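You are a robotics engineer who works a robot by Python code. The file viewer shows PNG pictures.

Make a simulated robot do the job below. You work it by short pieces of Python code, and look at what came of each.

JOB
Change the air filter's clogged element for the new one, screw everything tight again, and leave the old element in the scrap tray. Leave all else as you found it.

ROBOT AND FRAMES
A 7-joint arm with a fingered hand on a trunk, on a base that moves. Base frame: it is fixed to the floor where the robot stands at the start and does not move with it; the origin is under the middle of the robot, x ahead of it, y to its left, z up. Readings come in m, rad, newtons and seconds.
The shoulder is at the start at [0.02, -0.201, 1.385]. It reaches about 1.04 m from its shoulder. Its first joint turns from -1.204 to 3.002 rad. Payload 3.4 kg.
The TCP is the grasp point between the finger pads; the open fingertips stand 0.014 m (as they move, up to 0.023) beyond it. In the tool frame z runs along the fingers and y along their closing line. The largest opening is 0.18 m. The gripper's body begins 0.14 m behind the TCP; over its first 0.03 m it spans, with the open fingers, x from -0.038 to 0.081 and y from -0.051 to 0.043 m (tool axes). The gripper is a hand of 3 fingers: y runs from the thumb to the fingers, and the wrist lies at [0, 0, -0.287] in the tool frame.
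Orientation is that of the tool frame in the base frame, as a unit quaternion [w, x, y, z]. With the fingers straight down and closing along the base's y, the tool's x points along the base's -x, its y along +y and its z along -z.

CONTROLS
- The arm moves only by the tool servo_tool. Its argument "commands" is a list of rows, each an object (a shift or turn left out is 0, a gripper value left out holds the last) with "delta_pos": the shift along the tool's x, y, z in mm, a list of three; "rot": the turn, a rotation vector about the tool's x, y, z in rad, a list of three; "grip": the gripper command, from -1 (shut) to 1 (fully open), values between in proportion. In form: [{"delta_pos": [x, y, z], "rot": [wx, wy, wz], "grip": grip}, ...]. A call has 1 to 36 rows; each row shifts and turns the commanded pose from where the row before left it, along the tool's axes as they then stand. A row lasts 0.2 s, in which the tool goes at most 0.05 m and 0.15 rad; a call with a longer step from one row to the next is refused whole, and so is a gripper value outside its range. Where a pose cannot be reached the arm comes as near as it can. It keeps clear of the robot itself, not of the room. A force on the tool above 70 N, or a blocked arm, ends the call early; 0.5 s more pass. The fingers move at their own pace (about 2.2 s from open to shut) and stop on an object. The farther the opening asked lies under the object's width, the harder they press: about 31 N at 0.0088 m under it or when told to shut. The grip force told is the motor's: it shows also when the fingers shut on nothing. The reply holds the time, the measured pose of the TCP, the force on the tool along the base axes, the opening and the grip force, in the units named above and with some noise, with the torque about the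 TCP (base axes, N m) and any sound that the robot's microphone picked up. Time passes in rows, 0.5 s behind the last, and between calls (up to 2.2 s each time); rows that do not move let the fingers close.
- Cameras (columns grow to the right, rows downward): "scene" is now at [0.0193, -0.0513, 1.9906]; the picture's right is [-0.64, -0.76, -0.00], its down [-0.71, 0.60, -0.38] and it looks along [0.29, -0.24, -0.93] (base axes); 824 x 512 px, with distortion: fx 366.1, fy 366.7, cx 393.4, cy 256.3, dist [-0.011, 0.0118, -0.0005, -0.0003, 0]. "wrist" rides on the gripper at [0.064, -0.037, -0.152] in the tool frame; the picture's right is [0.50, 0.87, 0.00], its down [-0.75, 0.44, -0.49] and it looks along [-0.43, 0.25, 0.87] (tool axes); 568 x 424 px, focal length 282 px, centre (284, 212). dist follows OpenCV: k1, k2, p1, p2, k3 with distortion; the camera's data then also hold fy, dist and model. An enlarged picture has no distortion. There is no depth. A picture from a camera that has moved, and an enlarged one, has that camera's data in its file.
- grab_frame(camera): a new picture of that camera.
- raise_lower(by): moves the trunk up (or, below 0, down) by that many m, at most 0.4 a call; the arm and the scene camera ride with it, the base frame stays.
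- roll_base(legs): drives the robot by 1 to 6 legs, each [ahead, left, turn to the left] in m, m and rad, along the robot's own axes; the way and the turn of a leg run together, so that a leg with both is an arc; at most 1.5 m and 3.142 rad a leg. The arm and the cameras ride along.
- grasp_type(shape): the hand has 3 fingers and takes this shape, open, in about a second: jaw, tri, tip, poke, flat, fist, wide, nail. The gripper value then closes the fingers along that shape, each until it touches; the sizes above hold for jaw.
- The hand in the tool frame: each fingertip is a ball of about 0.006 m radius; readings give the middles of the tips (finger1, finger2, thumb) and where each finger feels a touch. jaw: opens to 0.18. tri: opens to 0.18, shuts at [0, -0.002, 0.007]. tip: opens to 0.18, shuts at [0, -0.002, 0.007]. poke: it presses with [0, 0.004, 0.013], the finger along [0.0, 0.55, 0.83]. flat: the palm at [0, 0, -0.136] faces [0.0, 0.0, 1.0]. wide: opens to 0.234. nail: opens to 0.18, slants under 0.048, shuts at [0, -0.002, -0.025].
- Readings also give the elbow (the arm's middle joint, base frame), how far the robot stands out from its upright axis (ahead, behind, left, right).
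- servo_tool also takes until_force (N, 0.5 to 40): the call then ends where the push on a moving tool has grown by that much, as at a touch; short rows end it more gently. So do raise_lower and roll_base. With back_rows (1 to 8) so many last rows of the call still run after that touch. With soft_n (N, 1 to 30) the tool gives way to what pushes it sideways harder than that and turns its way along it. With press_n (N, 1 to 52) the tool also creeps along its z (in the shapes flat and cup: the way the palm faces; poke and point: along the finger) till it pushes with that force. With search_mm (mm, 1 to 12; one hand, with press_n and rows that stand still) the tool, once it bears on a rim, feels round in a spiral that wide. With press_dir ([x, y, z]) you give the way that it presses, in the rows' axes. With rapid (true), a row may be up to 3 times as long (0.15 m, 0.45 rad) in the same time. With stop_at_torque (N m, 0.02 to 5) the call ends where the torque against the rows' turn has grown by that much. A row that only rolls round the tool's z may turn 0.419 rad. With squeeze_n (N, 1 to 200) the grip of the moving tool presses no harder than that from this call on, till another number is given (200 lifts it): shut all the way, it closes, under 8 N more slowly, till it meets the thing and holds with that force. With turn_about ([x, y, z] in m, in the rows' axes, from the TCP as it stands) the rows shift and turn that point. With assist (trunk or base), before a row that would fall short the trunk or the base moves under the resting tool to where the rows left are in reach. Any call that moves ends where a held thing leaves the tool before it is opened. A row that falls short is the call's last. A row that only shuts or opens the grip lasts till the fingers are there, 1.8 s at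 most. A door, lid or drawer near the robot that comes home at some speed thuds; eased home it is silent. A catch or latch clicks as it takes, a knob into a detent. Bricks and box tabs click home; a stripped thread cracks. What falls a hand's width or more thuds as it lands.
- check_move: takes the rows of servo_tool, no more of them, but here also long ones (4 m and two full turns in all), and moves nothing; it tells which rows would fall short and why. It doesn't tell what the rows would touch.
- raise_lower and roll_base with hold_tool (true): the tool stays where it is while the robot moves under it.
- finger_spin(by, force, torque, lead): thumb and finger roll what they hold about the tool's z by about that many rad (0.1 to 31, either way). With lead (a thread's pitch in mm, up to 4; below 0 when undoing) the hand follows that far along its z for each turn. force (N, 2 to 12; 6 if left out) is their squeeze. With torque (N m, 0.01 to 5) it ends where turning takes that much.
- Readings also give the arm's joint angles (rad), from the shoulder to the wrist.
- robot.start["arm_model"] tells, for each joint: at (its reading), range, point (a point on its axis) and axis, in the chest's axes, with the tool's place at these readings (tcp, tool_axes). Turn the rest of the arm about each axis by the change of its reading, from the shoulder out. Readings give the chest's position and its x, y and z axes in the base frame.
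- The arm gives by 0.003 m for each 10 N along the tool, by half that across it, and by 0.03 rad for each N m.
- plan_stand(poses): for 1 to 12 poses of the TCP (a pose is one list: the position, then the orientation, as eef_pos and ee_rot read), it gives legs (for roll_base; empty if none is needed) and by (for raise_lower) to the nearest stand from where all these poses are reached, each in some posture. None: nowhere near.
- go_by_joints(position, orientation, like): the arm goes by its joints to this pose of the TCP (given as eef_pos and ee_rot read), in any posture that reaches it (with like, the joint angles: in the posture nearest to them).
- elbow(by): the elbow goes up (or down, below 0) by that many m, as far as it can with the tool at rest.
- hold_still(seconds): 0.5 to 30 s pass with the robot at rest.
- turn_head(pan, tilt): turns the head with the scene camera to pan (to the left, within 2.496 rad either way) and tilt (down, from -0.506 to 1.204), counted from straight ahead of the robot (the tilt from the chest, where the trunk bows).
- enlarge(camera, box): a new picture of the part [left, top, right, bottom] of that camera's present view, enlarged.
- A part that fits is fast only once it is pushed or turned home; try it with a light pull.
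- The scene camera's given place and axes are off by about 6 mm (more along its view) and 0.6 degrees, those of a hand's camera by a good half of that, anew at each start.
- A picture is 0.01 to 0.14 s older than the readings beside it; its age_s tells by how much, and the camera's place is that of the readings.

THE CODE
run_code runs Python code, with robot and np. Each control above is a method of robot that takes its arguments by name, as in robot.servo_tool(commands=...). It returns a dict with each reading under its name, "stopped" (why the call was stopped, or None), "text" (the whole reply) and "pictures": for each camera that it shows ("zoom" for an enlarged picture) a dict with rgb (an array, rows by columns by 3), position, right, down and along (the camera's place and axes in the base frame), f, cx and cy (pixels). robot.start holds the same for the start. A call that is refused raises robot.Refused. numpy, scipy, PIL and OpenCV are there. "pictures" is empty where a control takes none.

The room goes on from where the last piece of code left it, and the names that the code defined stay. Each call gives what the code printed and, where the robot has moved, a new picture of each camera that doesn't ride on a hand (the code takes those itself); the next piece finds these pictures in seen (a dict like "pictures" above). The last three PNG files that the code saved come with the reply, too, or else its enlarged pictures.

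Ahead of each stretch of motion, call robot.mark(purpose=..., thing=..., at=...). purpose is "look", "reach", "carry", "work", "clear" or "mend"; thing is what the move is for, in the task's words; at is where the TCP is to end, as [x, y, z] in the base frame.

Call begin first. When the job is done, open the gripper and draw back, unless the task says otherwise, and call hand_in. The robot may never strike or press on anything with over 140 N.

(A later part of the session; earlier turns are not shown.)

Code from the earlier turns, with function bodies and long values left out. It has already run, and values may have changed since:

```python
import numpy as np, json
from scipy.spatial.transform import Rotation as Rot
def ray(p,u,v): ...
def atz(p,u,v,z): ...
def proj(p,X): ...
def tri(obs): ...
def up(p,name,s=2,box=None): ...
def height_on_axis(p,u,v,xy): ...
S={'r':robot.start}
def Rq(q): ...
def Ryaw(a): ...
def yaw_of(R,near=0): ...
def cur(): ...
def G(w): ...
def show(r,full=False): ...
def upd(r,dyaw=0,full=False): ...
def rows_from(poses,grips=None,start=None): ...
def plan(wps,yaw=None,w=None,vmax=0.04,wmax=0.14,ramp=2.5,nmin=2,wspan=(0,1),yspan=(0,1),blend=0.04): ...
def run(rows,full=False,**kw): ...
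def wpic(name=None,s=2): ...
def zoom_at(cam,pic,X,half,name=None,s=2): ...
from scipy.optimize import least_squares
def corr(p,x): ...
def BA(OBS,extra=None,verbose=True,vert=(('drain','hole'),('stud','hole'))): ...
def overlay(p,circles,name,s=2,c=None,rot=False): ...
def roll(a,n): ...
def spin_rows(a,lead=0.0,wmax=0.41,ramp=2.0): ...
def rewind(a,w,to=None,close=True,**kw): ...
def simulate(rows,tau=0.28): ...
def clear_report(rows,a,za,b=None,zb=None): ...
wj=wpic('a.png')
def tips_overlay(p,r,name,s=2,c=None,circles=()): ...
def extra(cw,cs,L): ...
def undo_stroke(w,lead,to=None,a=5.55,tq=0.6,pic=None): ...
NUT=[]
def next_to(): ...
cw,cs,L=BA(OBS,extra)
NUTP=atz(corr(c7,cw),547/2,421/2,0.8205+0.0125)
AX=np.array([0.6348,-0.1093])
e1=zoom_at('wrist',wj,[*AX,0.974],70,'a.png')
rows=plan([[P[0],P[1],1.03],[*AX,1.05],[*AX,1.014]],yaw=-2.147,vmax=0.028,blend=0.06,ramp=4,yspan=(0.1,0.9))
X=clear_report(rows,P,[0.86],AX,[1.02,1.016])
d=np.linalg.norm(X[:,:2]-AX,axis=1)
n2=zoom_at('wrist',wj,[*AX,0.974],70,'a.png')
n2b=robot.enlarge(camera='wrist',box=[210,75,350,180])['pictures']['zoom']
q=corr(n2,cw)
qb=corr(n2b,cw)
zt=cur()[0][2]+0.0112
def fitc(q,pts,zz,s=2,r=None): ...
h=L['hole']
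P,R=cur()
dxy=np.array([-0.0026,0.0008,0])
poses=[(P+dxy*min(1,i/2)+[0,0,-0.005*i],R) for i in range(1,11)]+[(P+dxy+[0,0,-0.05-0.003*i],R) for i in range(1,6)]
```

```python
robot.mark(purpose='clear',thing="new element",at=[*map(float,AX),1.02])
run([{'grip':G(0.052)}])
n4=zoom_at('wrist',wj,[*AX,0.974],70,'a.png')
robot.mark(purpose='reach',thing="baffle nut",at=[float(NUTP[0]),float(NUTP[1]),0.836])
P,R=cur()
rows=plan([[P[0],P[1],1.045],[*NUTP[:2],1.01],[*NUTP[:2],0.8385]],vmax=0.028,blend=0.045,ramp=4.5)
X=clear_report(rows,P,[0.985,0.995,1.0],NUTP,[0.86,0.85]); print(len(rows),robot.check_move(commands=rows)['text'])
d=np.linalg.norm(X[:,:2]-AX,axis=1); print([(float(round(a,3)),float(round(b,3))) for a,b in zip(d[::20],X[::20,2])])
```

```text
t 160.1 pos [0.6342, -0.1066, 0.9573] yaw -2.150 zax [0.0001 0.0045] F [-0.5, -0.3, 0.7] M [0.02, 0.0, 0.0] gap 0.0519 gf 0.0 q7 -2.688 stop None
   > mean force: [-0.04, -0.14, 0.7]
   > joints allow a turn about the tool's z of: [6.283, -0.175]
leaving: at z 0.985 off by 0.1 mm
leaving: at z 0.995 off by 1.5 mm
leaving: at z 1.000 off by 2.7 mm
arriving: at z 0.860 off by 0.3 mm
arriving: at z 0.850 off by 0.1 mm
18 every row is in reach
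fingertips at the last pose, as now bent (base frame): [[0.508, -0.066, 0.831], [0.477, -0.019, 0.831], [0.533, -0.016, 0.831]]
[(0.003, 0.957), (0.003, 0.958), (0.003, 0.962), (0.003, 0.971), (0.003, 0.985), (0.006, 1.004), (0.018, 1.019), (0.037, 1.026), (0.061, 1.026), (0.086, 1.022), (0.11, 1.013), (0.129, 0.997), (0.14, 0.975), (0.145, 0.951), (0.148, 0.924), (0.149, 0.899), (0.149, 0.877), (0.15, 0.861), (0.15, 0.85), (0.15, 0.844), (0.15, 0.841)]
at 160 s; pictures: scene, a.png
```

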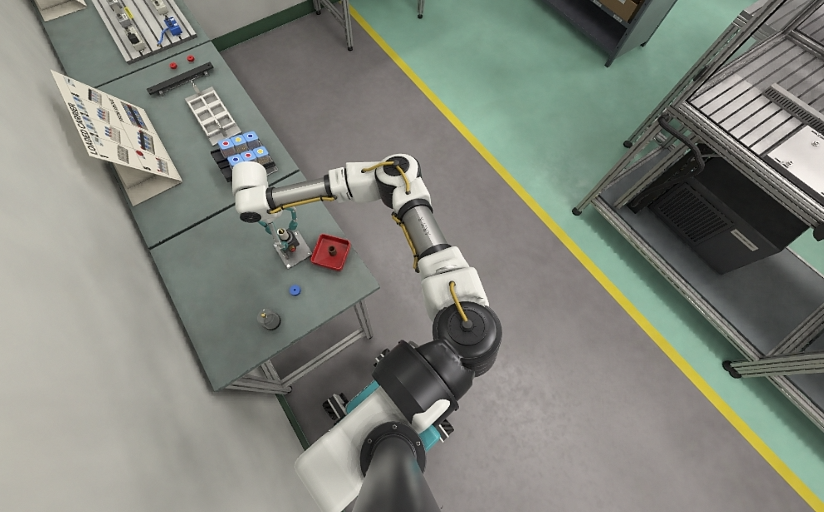

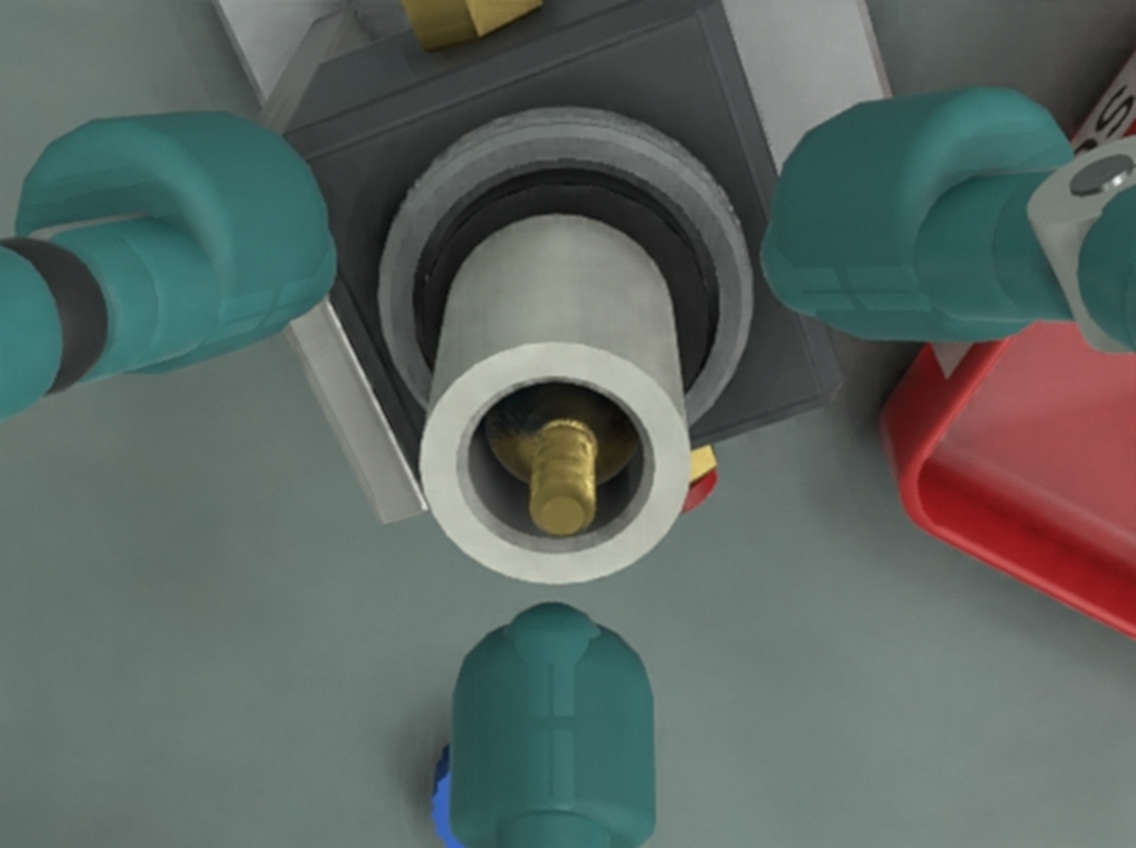

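```python
run(rows)
m0=zoom_at('wrist',wj,[*AX,0.974],70,'a.png')
```

```text
t 164.1 pos [0.5054, -0.0324, 0.8384] yaw -2.150 zax [0.0001 0.0045] F [0.7, 0.5, -0.6] M [0.0, 0.01, 0.0] gap 0.0522 gf 0.2 q7 -2.339 stop None
   > joints allow a turn about the tool's z of: [6.283, -0.698]
at 164 s; pictures: scene, a.png
```

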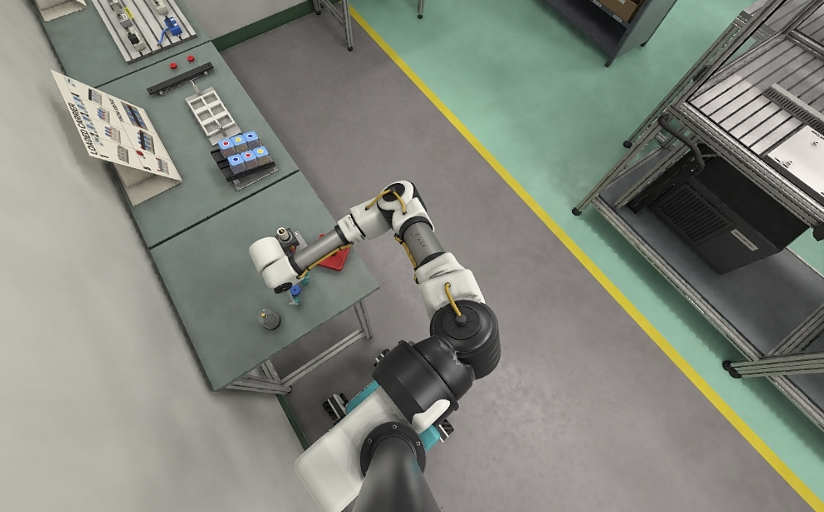

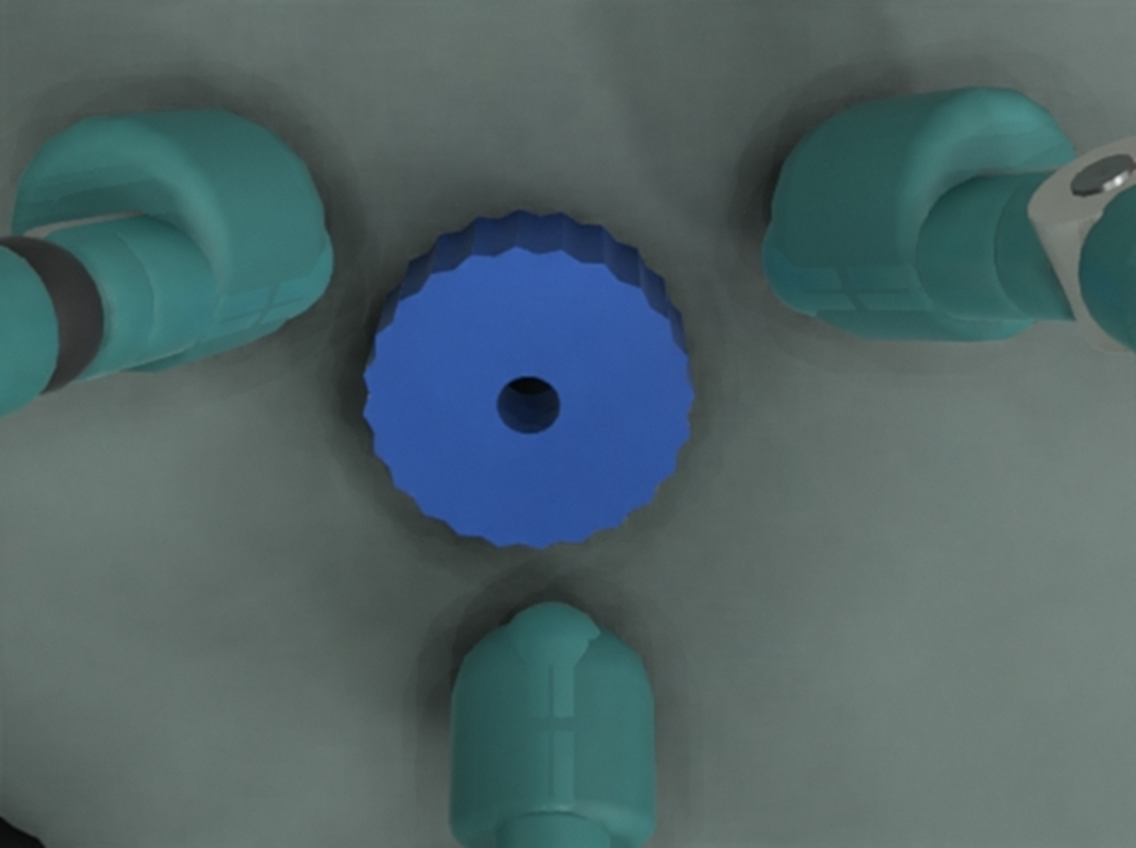

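```python
q=corr(m0,cw); P,R=cur(); dz=0.8357-P[2]
a=atz(q,528/2,405/2,0.833); b=atz(q,552/2,424/2,0.833-dz); d=a-b; print(a,b,d)
run(rows_from([(P+d,R)])+[{},{'grip':-1},{},{}],squeeze_n=20)
m1=zoom_at('wrist',wj,[*AX,0.974],70,'a.png')
```

```text
[ 0.5064 -0.0305  0.833 ] [ 0.5045 -0.0323  0.8357] [ 0.002   0.0019 -0.0027]
t 166.6 pos [0.5084, -0.0303, 0.8356] yaw -2.150 zax [0.0001 0.0045] F [0.4, -1.1, 0.4] M [0.01, 0.0, -0.01] gap 0.0327 gf 20.5 q7 -2.346 stop None
   > mean force: [0.07, -0.04, 0.14]
   > touch: [[0.0151, 0.0091, 0.0065], [-0.0144, 0.0089, 0.0053], [-0.0003, -0.0169, 0.0065]]
   > joints allow a turn about the tool's z of: [6.283, -0.698]
at 167 s; pictures: scene, a.png
```

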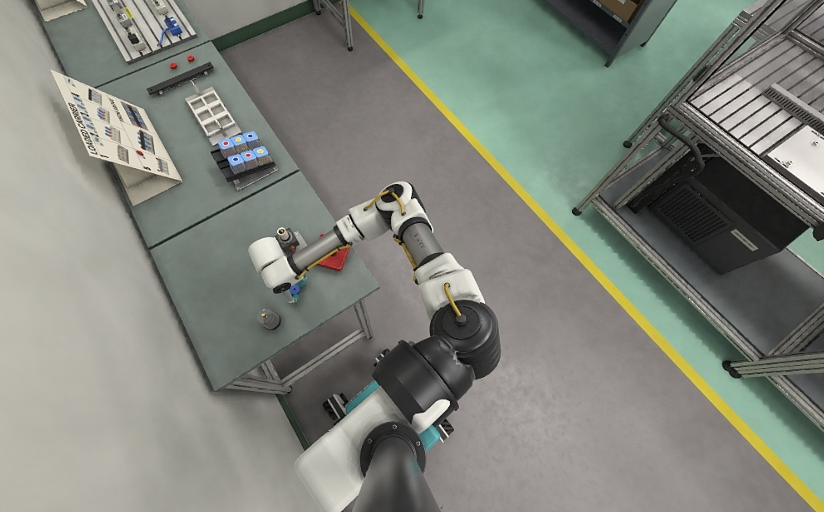

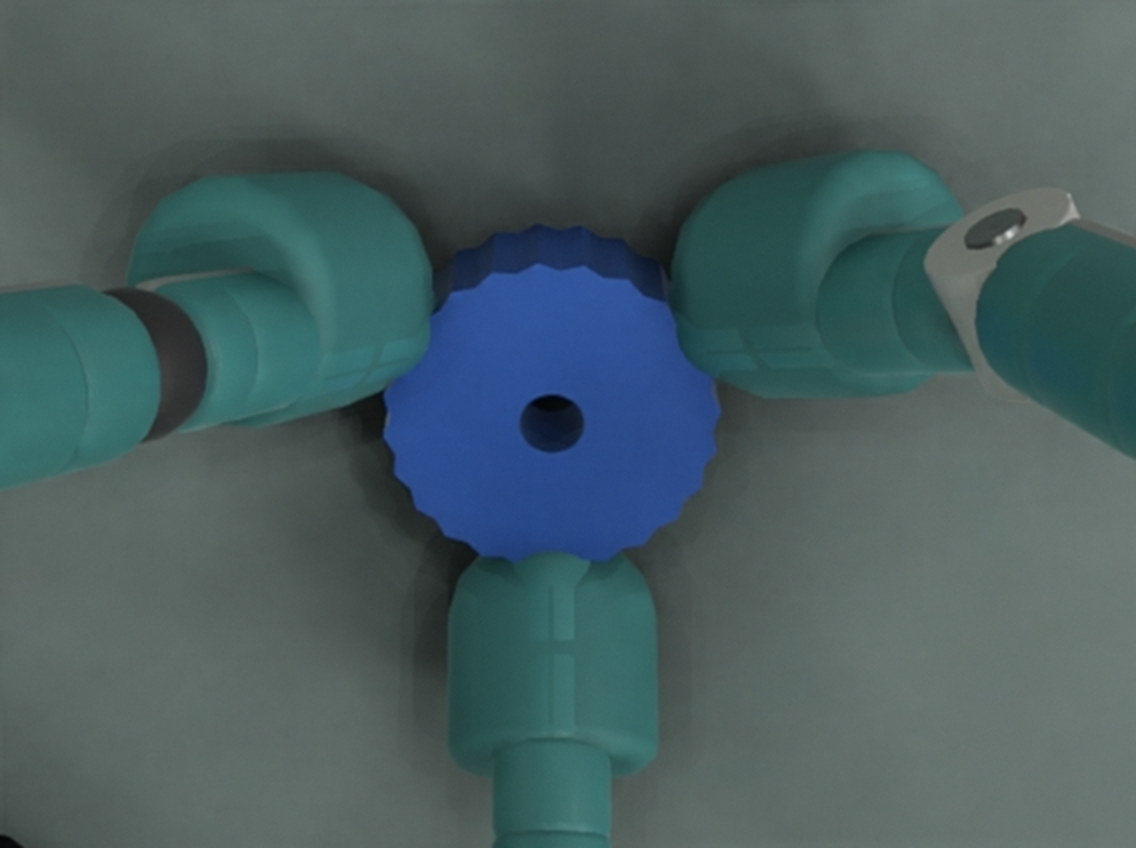

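```python
robot.mark(purpose='carry',thing="baffle nut",at=[*map(float,AX),0.988])
P,R=cur(); T=np.array([0.6346,-0.1092])
rows=plan([[P[0],P[1],1.02],[*T,1.04],[*T,1.001]],vmax=0.028,blend=0.05,ramp=4)
X=clear_report(rows,P,[0.86],T,[1.01,1.004]); print(len(rows),robot.check_move(commands=rows)['text'])
d=np.linalg.norm(X[:,:2]-AX,axis=1); print([(float(round(a,3)),float(round(b,3))) for a,b in zip(d[::20],X[::20,2])])
run(rows)
m2=zoom_at('wrist',wj,[*AX,0.974],70,'a.png')
sz=zoom_at('scene',seen['scene'],[*AX,0.97],18,'c.png',1.8)
```

```text
leaving: at z 0.860 off by 0.0 mm
arriving: at z 1.010 off by 6.1 mm
arriving: at z 1.004 off by 2.0 mm
17 every row is in reach
fingertips at the last pose, as now bent (base frame): [[0.634, -0.129, 0.995], [0.615, -0.1, 0.995], [0.651, -0.098, 0.996]]
[(0.149, 0.836), (0.149, 0.837), (0.149, 0.841), (0.149, 0.85), (0.149, 0.865), (0.149, 0.884), (0.149, 0.908), (0.149, 0.932), (0.148, 0.958), (0.143, 0.982), (0.13, 1.002), (0.111, 1.015), (0.089, 1.023), (0.065, 1.028), (0.041, 1.029), (0.022, 1.024), (0.011, 1.016), (0.005, 1.009), (0.003, 1.005), (0.001, 1.003)]
t 170.5 pos [0.6359, -0.1092, 1.0029] yaw -2.152 zax [ 0.0024 -0.0081] F [-0.5, 0.5, -0.6] M [-0.01, 0.02, -0.02] gap 0.0328 gf 19.6 q7 -2.676 stop None
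   > touch: [[0.0146, 0.0089, 0.0075], [-0.0149, 0.0107, 0.0057], [-0.0001, -0.016, 0.0058]]
   > joints allow a turn about the tool's z of: [5.934, -0.175]
at 171 s; pictures: scene, a.png, c.png
```

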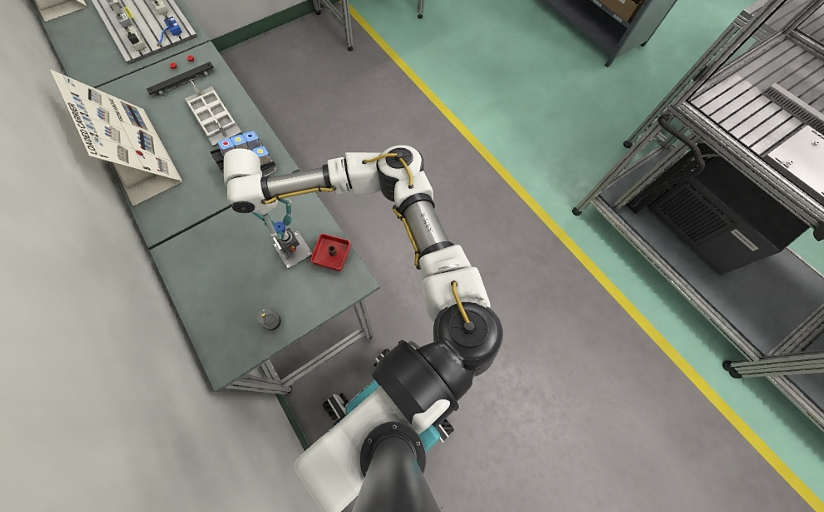

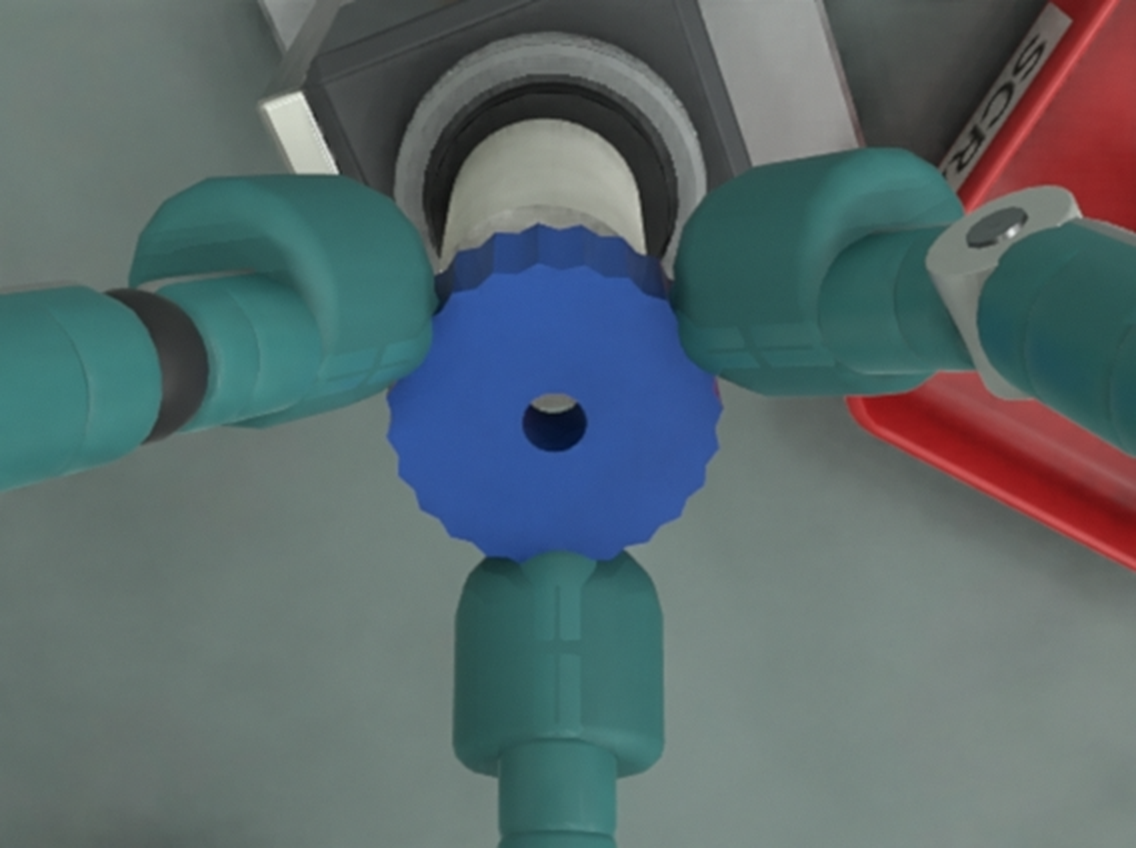

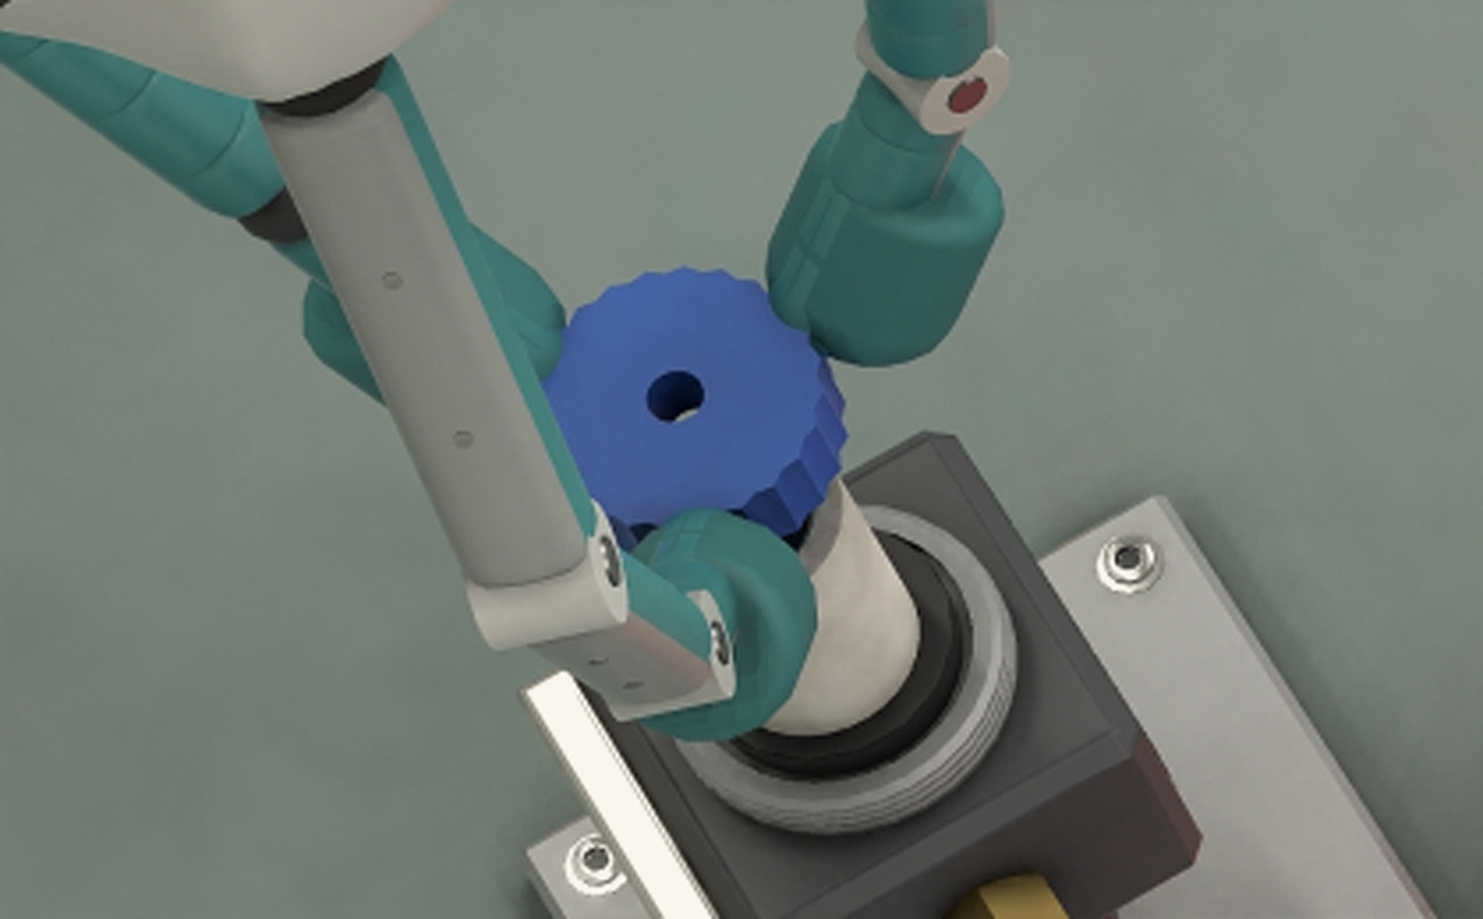

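```python
q=corr(m2,cw); zt=m2['position'][2]-(m1['position'][2]-0.833); print(zt)
hn=atz(q,555/2,423/2,zt); print('nut hole',hn)
print('disc',fitc(q,[(550,91),(432,205),(671,200),(465,122),(637,122)],0.934))
print('neck',fitc(q,[(550,32),(395,192),(706,188),(440,78),(662,78)],0.928))
pf=NUT[-1][2]; qf=corr(pf,cw); ztf=pf['position'][2]-(m1['position'][2]-0.833)
print('ref nut hole',atz(qf,557/2,425/2,ztf),'neck',fitc(qf,[(553,53),(394,215),(714,205),(440,100),(668,100)],0.928))
pf=NUT[-2][2]; qf=corr(pf,cw)
print('ref on stud',atz(qf,560/2,434/2,0.9817+0.0035),'neck',fitc(qf,[(563,70),(403,215),(720,195),(447,118),(678,118)],0.928))
for p in (m1,m2,NUT[-1][2],n2,e1):
    B=np.array([p['right'],p['down'],p['along']]).T; B0=np.array([[0.4987,0.8667,0],[-0.7541,0.4334,-0.4935],[-0.4274,0.2469,0.8697]]).T
    print('tool z from camera',(B@np.linalg.inv(B0))[:,2], p['tcp'][1].apply([0,0,1]))
```

```text
1.0002
nut hole [ 0.6342 -0.11    1.0002]
disc (array([ 0.6353, -0.11  ,  0.0165]), np.float64(0.0002771982087351431))
neck (array([ 0.6359, -0.1102,  0.0218]), np.float64(9.787647144665276e-05))
ref nut hole [ 0.6343 -0.1085  0.9889] neck (array([ 0.6364, -0.1087,  0.0215]), np.float64(8.439318285512892e-05))
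ref on stud [ 0.6352 -0.1092  0.9852] neck (array([ 0.6369, -0.1099,  0.0211]), np.float64(4.064827022817394e-05))
tool z from camera [ 0.0041  0.0028 -1.    ] [ 0.0001  0.0045 -1.    ]
tool z from camera [ 0.0024 -0.0074 -0.9999] [ 0.0024 -0.0081 -1.    ]
tool z from camera [ 0.0007  0.001  -1.    ] [-0.0027 -0.0008 -1.    ]
tool z from camera [ 0.0068  0.0037 -1.    ] [ 0.0019  0.0035 -1.    ]
tool z from camera [ 0.0063 -0.0021 -1.    ] [ 0.007  -0.0038 -1.    ]
at 171 s; pictures: none, as the robot has not moved
```

```python
P,R=cur(); Rt=Ryaw(S['yaw'])*Rot.from_rotvec(0.3*(Ryaw(S['yaw']).inv()*R).as_rotvec())
dxy=np.array([0,0.0004,0])
poses=[(P+dxy+[0,0,-0.0025*i],Rt) for i in range(1,9)]
r=run(rows_from(poses),until_force=3)
m3=zoom_at('wrist',wj,[*AX,0.974],70,'a.png')
```

```text
t 172.8 pos [0.6345, -0.1093, 0.986] yaw -2.152 zax [ 0.0015 -0.0099] F [-0.8, 0.6, 1.1] M [-0.01, 0.02, 0.0] gap 0.0328 gf 20.2 q7 -2.683 stop stopped in row 8: the force on the tool changed by as much as was asked; the commanded pose now lies on the row's line, as far along as the tool got
   > touch: [[0.0146, 0.0096, 0.0076], [-0.0146, 0.0089, 0.007], [-0.0008, -0.0169, 0.0058]]
   > joints allow a turn about the tool's z of: [5.934, -0.175]
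   > stopped in row 8: the force on the tool changed by as much as was asked; the commanded pose now lies on the row's line, as far along as the tool got
at 173 s; pictures: scene, a.png
```

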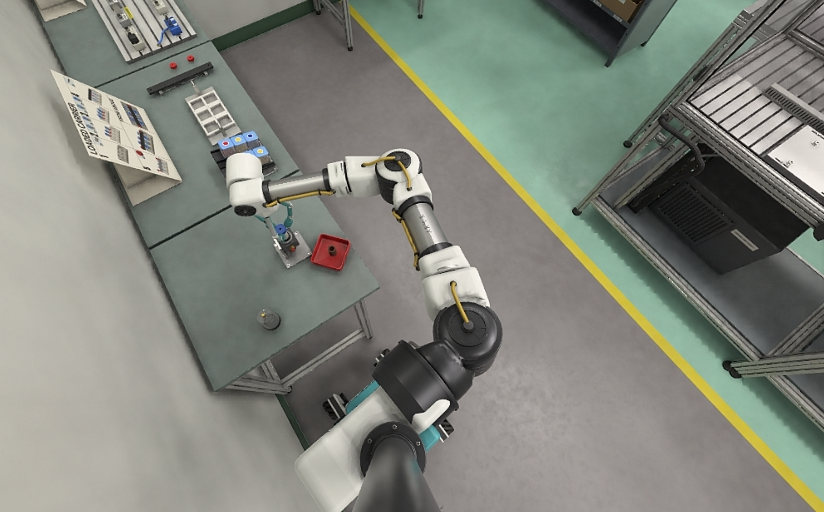

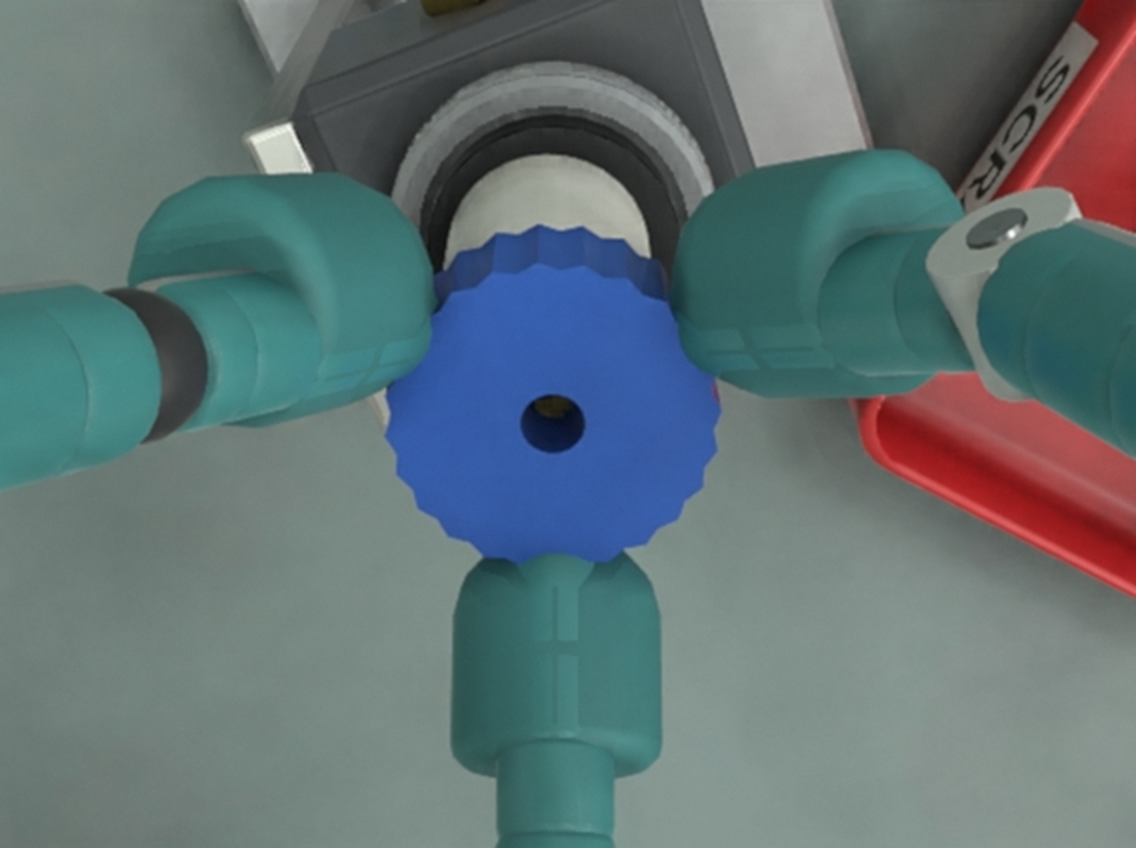

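```python
robot.mark(purpose='work',thing="baffle nut",at=[*map(float,AX),0.983])
r=run(spin_rows(5.55),press_n=3,stop_at_torque=0.15)
m4=zoom_at('wrist',wj,[*AX,0.974],70,'a.png')
```

```text
t 176.9 pos [0.6338, -0.1097, 0.9865] yaw 3.400 zax [-0.002   0.0003] F [-2.3, -1.8, 2.3] M [-0.03, -0.01, 0.03] gap 0.0328 gf 20.6 q7 2.667 stop None
   > touch: [[0.0148, 0.0087, 0.0071], [-0.0149, 0.0093, 0.0061], [0.0, -0.0169, 0.0054]]
   > joints allow a turn about the tool's z of: [0.524, -5.76]
at 177 s; pictures: scene, a.png
```

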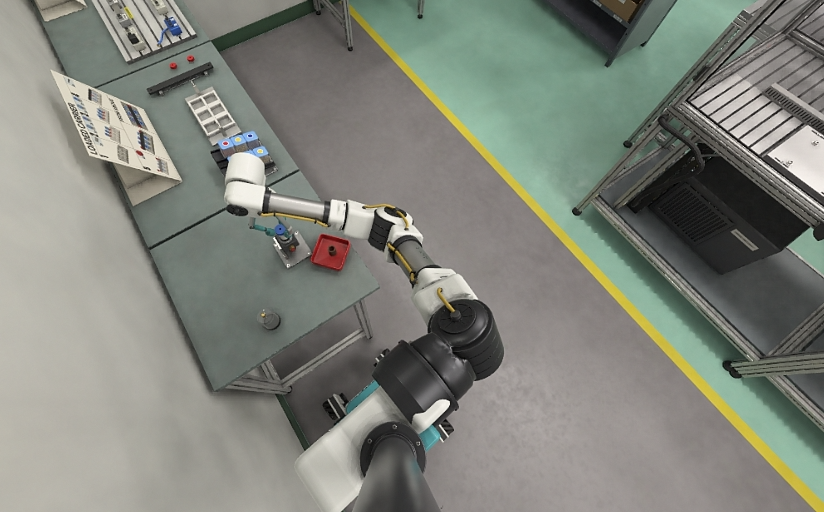

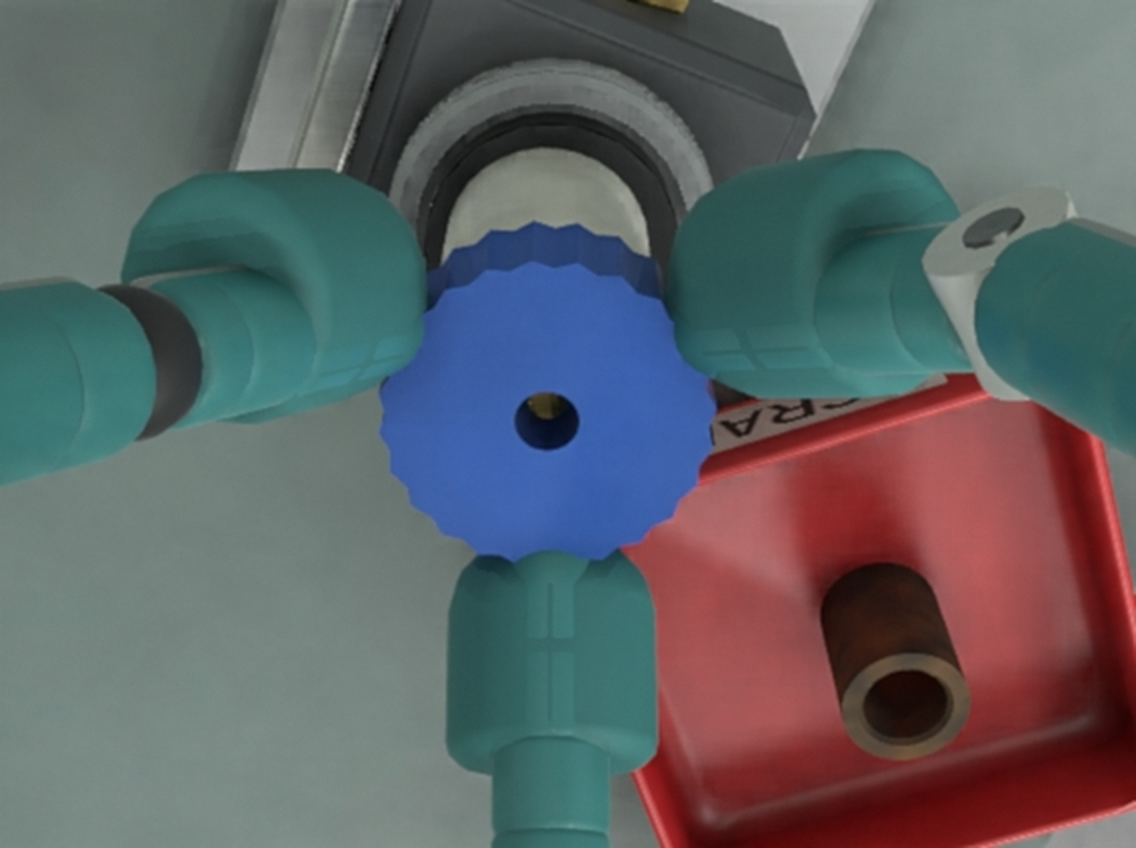

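```python
P,R=cur()
rewind(-5.55,0.047,to=P+[-0.0003,-0.0003,0.0008],squeeze_n=8)
r=run(spin_rows(5.55,1.0),stop_at_torque=0.12)
m5=zoom_at('wrist',wj,[*AX,0.974],70,'a.png')
if r['stopped'] is None:
    rewind(-5.55,0.047)
    r=run(spin_rows(5.55,1.0),stop_at_torque=0.12)
    m6=zoom_at('wrist',wj,[*AX,0.974],70,'b.png')
```

```text
t 183.0 pos [0.6361, -0.108, 0.9853] yaw -2.149 zax [-0.0072 -0.0007] F [-0.2, -0.4, -0.1] M [-0.01, 0.01, -0.02] gap 0.032 gf 8.1 q7 -2.697 stop None
   > mean force: [0.02, 0.09, -0.09]
   > touch: [[0.0153, 0.0093, 0.0069], [-0.0158, 0.0083, 0.007], [0.0002, -0.0156, 0.0071]]
   > joints allow a turn about the tool's z of: [5.934, -0.175]
t 186.8 pos [0.635, -0.1085, 0.9838] yaw 3.400 zax [ 0.004  -0.0005] F [-2.0, 0.8, 0.6] M [-0.03, 0.03, 0.03] gap 0.0322 gf 8.4 q7 2.676 stop None
   > touch: [[0.0152, 0.0089, 0.0069], [-0.0141, 0.0087, 0.0069], [0.0004, -0.0173, 0.007]]
   > joints allow a turn about the tool's z of: [0.524, -5.76]
t 192.9 pos [0.6344, -0.1092, 0.9833] yaw -2.147 zax [-0.0072 -0.0007] F [-0.3, 0.5, 0.6] M [0.02, 0.03, -0.03] gap 0.0309 gf 5.5 q7 -2.695 stop None
   > mean force: [-0.17, 0.06, 0.02]
   > touch: [[0.0144, 0.0088, 0.0069], [-0.015, 0.0091, 0.0071], [0.0005, -0.0166, 0.0072]]
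   > joints allow a turn about the tool's z of: [5.934, -0.175]
t 196.7 pos [0.6339, -0.1098, 0.9837] yaw 3.400 zax [-0.0017  0.0022] F [-1.8, 1.6, 0.3] M [0.0, 0.05, 0.01] gap 0.0313 gf 8.3 q7 2.677 stop None
   > touch: [[0.0148, 0.0086, 0.0069], [-0.0159, 0.0093, 0.0068], [-0.0007, -0.0173, 0.0074]]
   > joints allow a turn about the tool's z of: [0.524, -5.76]
at 197 s; pictures: scene, a.png, b.png
```

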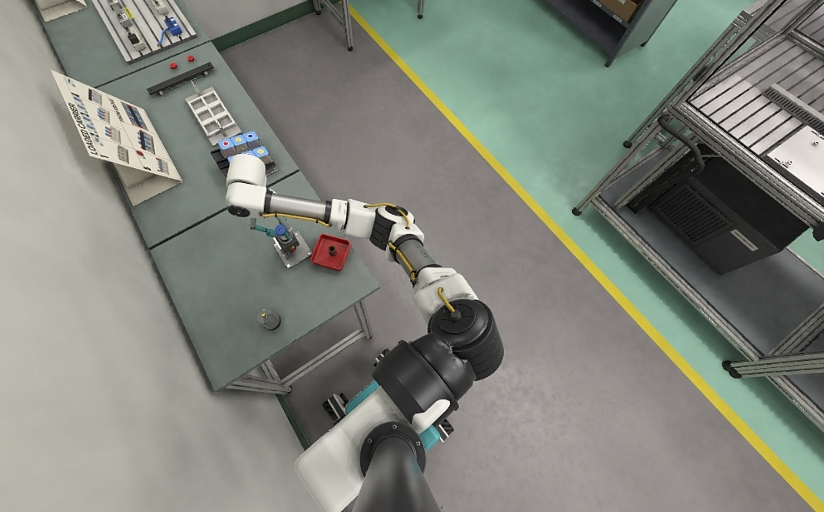

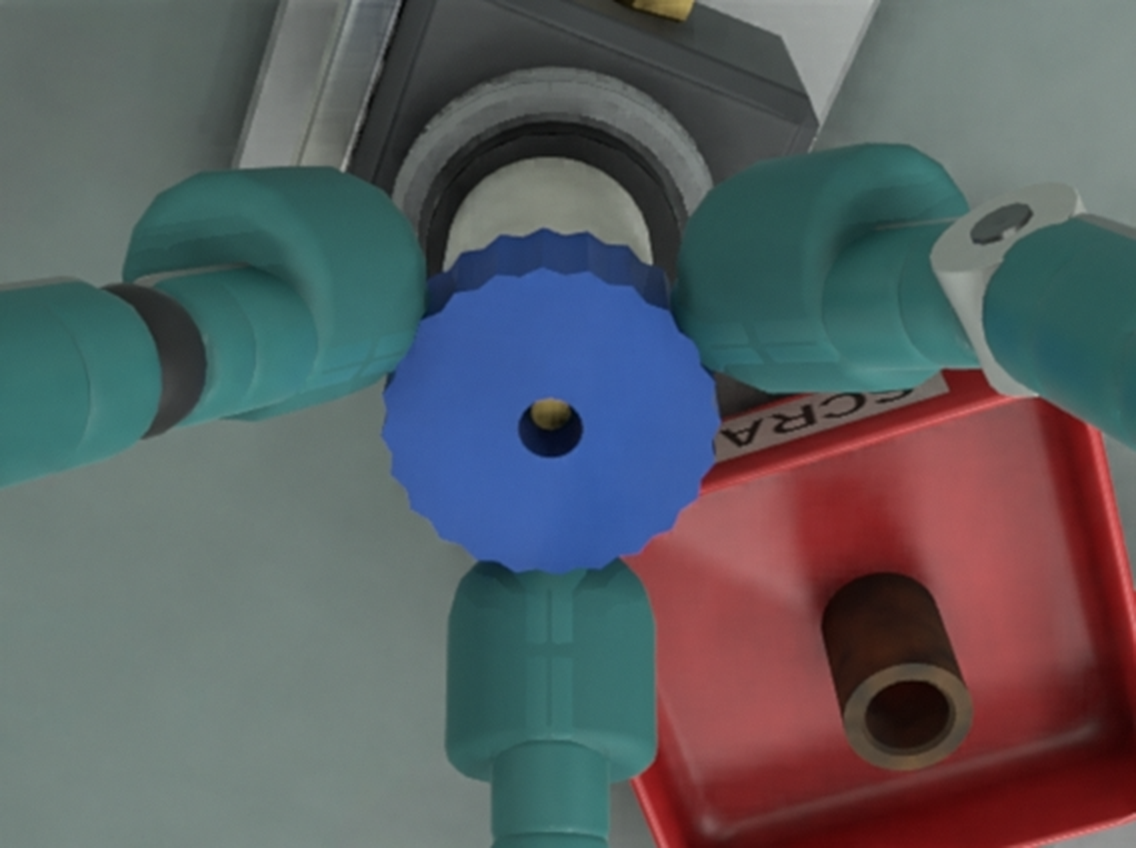

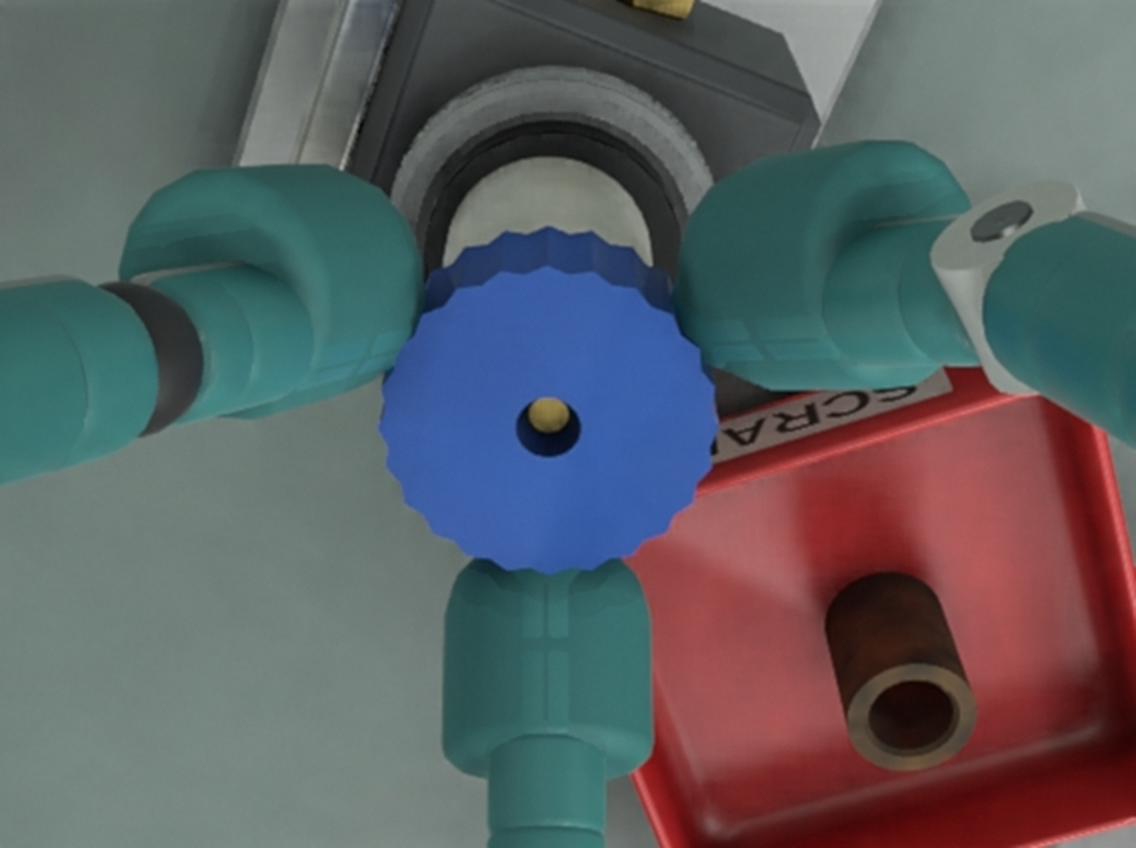

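```python
rewind(-5.55,0.047)
st=[0.1,0.3]+[0.38]*6+[0.3,0.22]+[0.15]*15+[0.1]; print(sum(st),len(st))
rows=[{'rot':[0,0,x],'delta_pos':[0,0,x/2/np.pi]} for x in st]
r=run(rows,stop_at_torque=0.10)
m7=zoom_at('wrist',wj,[*AX,0.974],70,'b.png')
```

```text
t 202.9 pos [0.6358, -0.1095, 0.9826] yaw -2.149 zax [-0.0008  0.0027] F [-0.9, -0.1, -0.3] M [0.02, 0.02, -0.03] gap 0.0315 gf 7.8 q7 -2.7 stop None
   > mean force: [-0.28, 0.12, 0.09]
   > touch: [[0.0154, 0.0087, 0.0067], [-0.0161, 0.0087, 0.0075], [-0.0001, -0.0151, 0.0073]]
   > joints allow a turn about the tool's z of: [5.934, -0.175]
5.55 26
t 208.7 pos [0.6357, -0.109, 0.9821] yaw 3.398 zax [-0.0054  0.0047] F [-1.3, 1.9, -0.3] M [0.0, 0.03, 0.03] gap 0.0315 gf 7.9 q7 2.681 stop None
   > touch: [[0.0151, 0.0092, 0.0067], [-0.0155, 0.0103, 0.0069], [0.0002, -0.0162, 0.0063]]
   > joints allow a turn about the tool's z of: [0.524, -5.76]
at 209 s; pictures: scene, b.png
```

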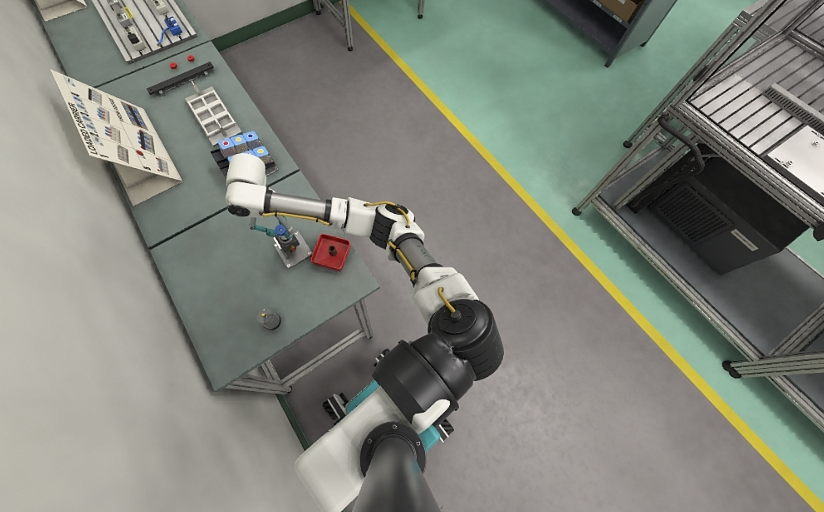

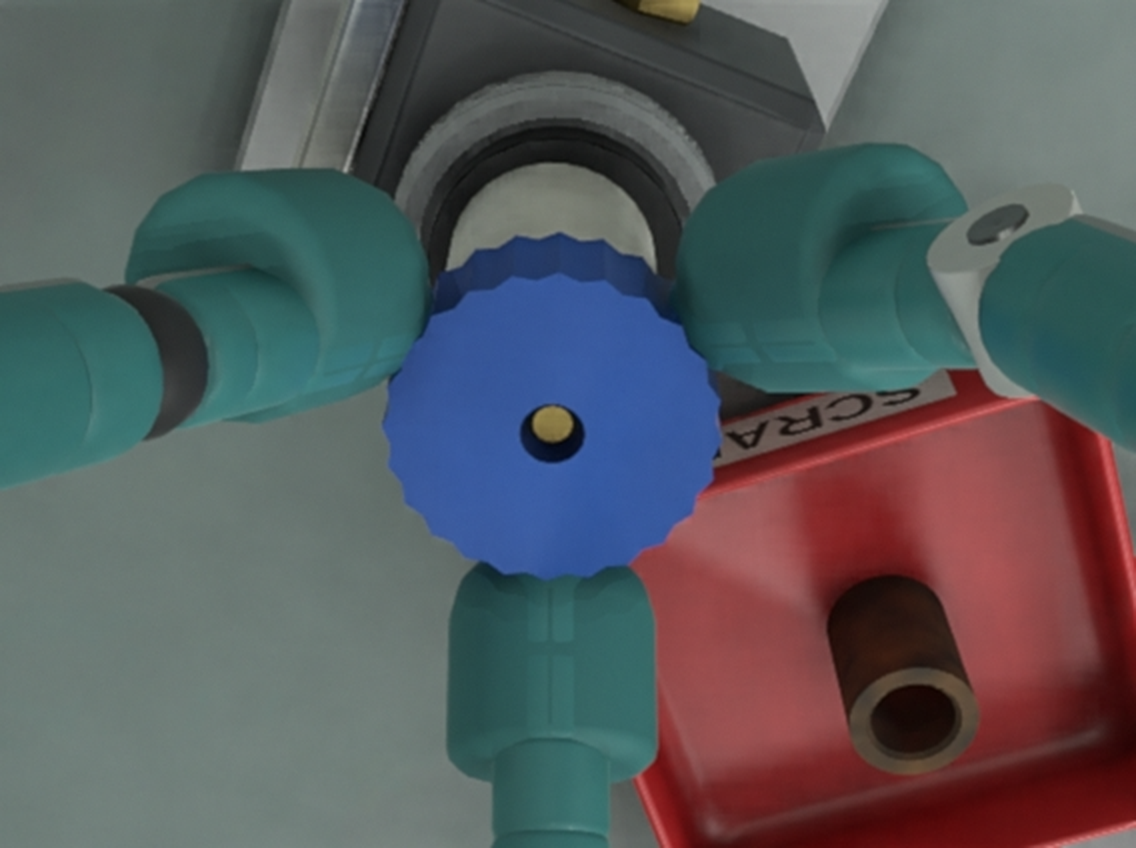

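```python
rewind(-4.5,0.047,squeeze_n=12)
m8=zoom_at('wrist',wj,[*AX,0.974],70,'a.png')
st=[0.08]+[0.15]*29
rows=[{'rot':[0,0,x],'delta_pos':[0,0,x/2/np.pi]} for x in st]
r=run(rows,stop_at_torque=0.10)
m9=zoom_at('wrist',wj,[*AX,0.974],70,'b.png')
```

```text
t 214.4 pos [0.6347, -0.1077, 0.9811] yaw -1.101 zax [-0.0028  0.0007] F [0.1, 0.3, 0.2] M [0.01, 0.03, 0.0] gap 0.0318 gf 8.2 q7 -1.66 stop None
   > mean force: [-0.34, 0.02, -0.06]
   > touch: [[0.0166, 0.0082, 0.0066], [-0.0143, 0.008, 0.0068], [0.0, -0.0173, 0.0069]]
   > joints allow a turn about the tool's z of: [4.887, -1.222]
t 220.3 pos [0.6345, -0.1097, 0.9806] yaw 2.636 zax [-0.0014 -0.0024] F [0.9, -2.2, -0.6] M [0.0, 0.0, 0.09] gap 0.0323 gf 12.4 q7 1.977 stop stopped in row 27: the torque grew by the amount asked; the commanded pose is now the measured one
   > touch: [[0.0143, 0.0084, 0.0068], [-0.0153, 0.0091, 0.0069], [0.0002, -0.0173, 0.006]]
   > joints allow a turn about the tool's z of: [1.222, -5.061]
   > stopped in row 27: the torque grew by the amount asked; the commanded pose is now the measured one
at 220 s; pictures: scene, a.png, b.png
```

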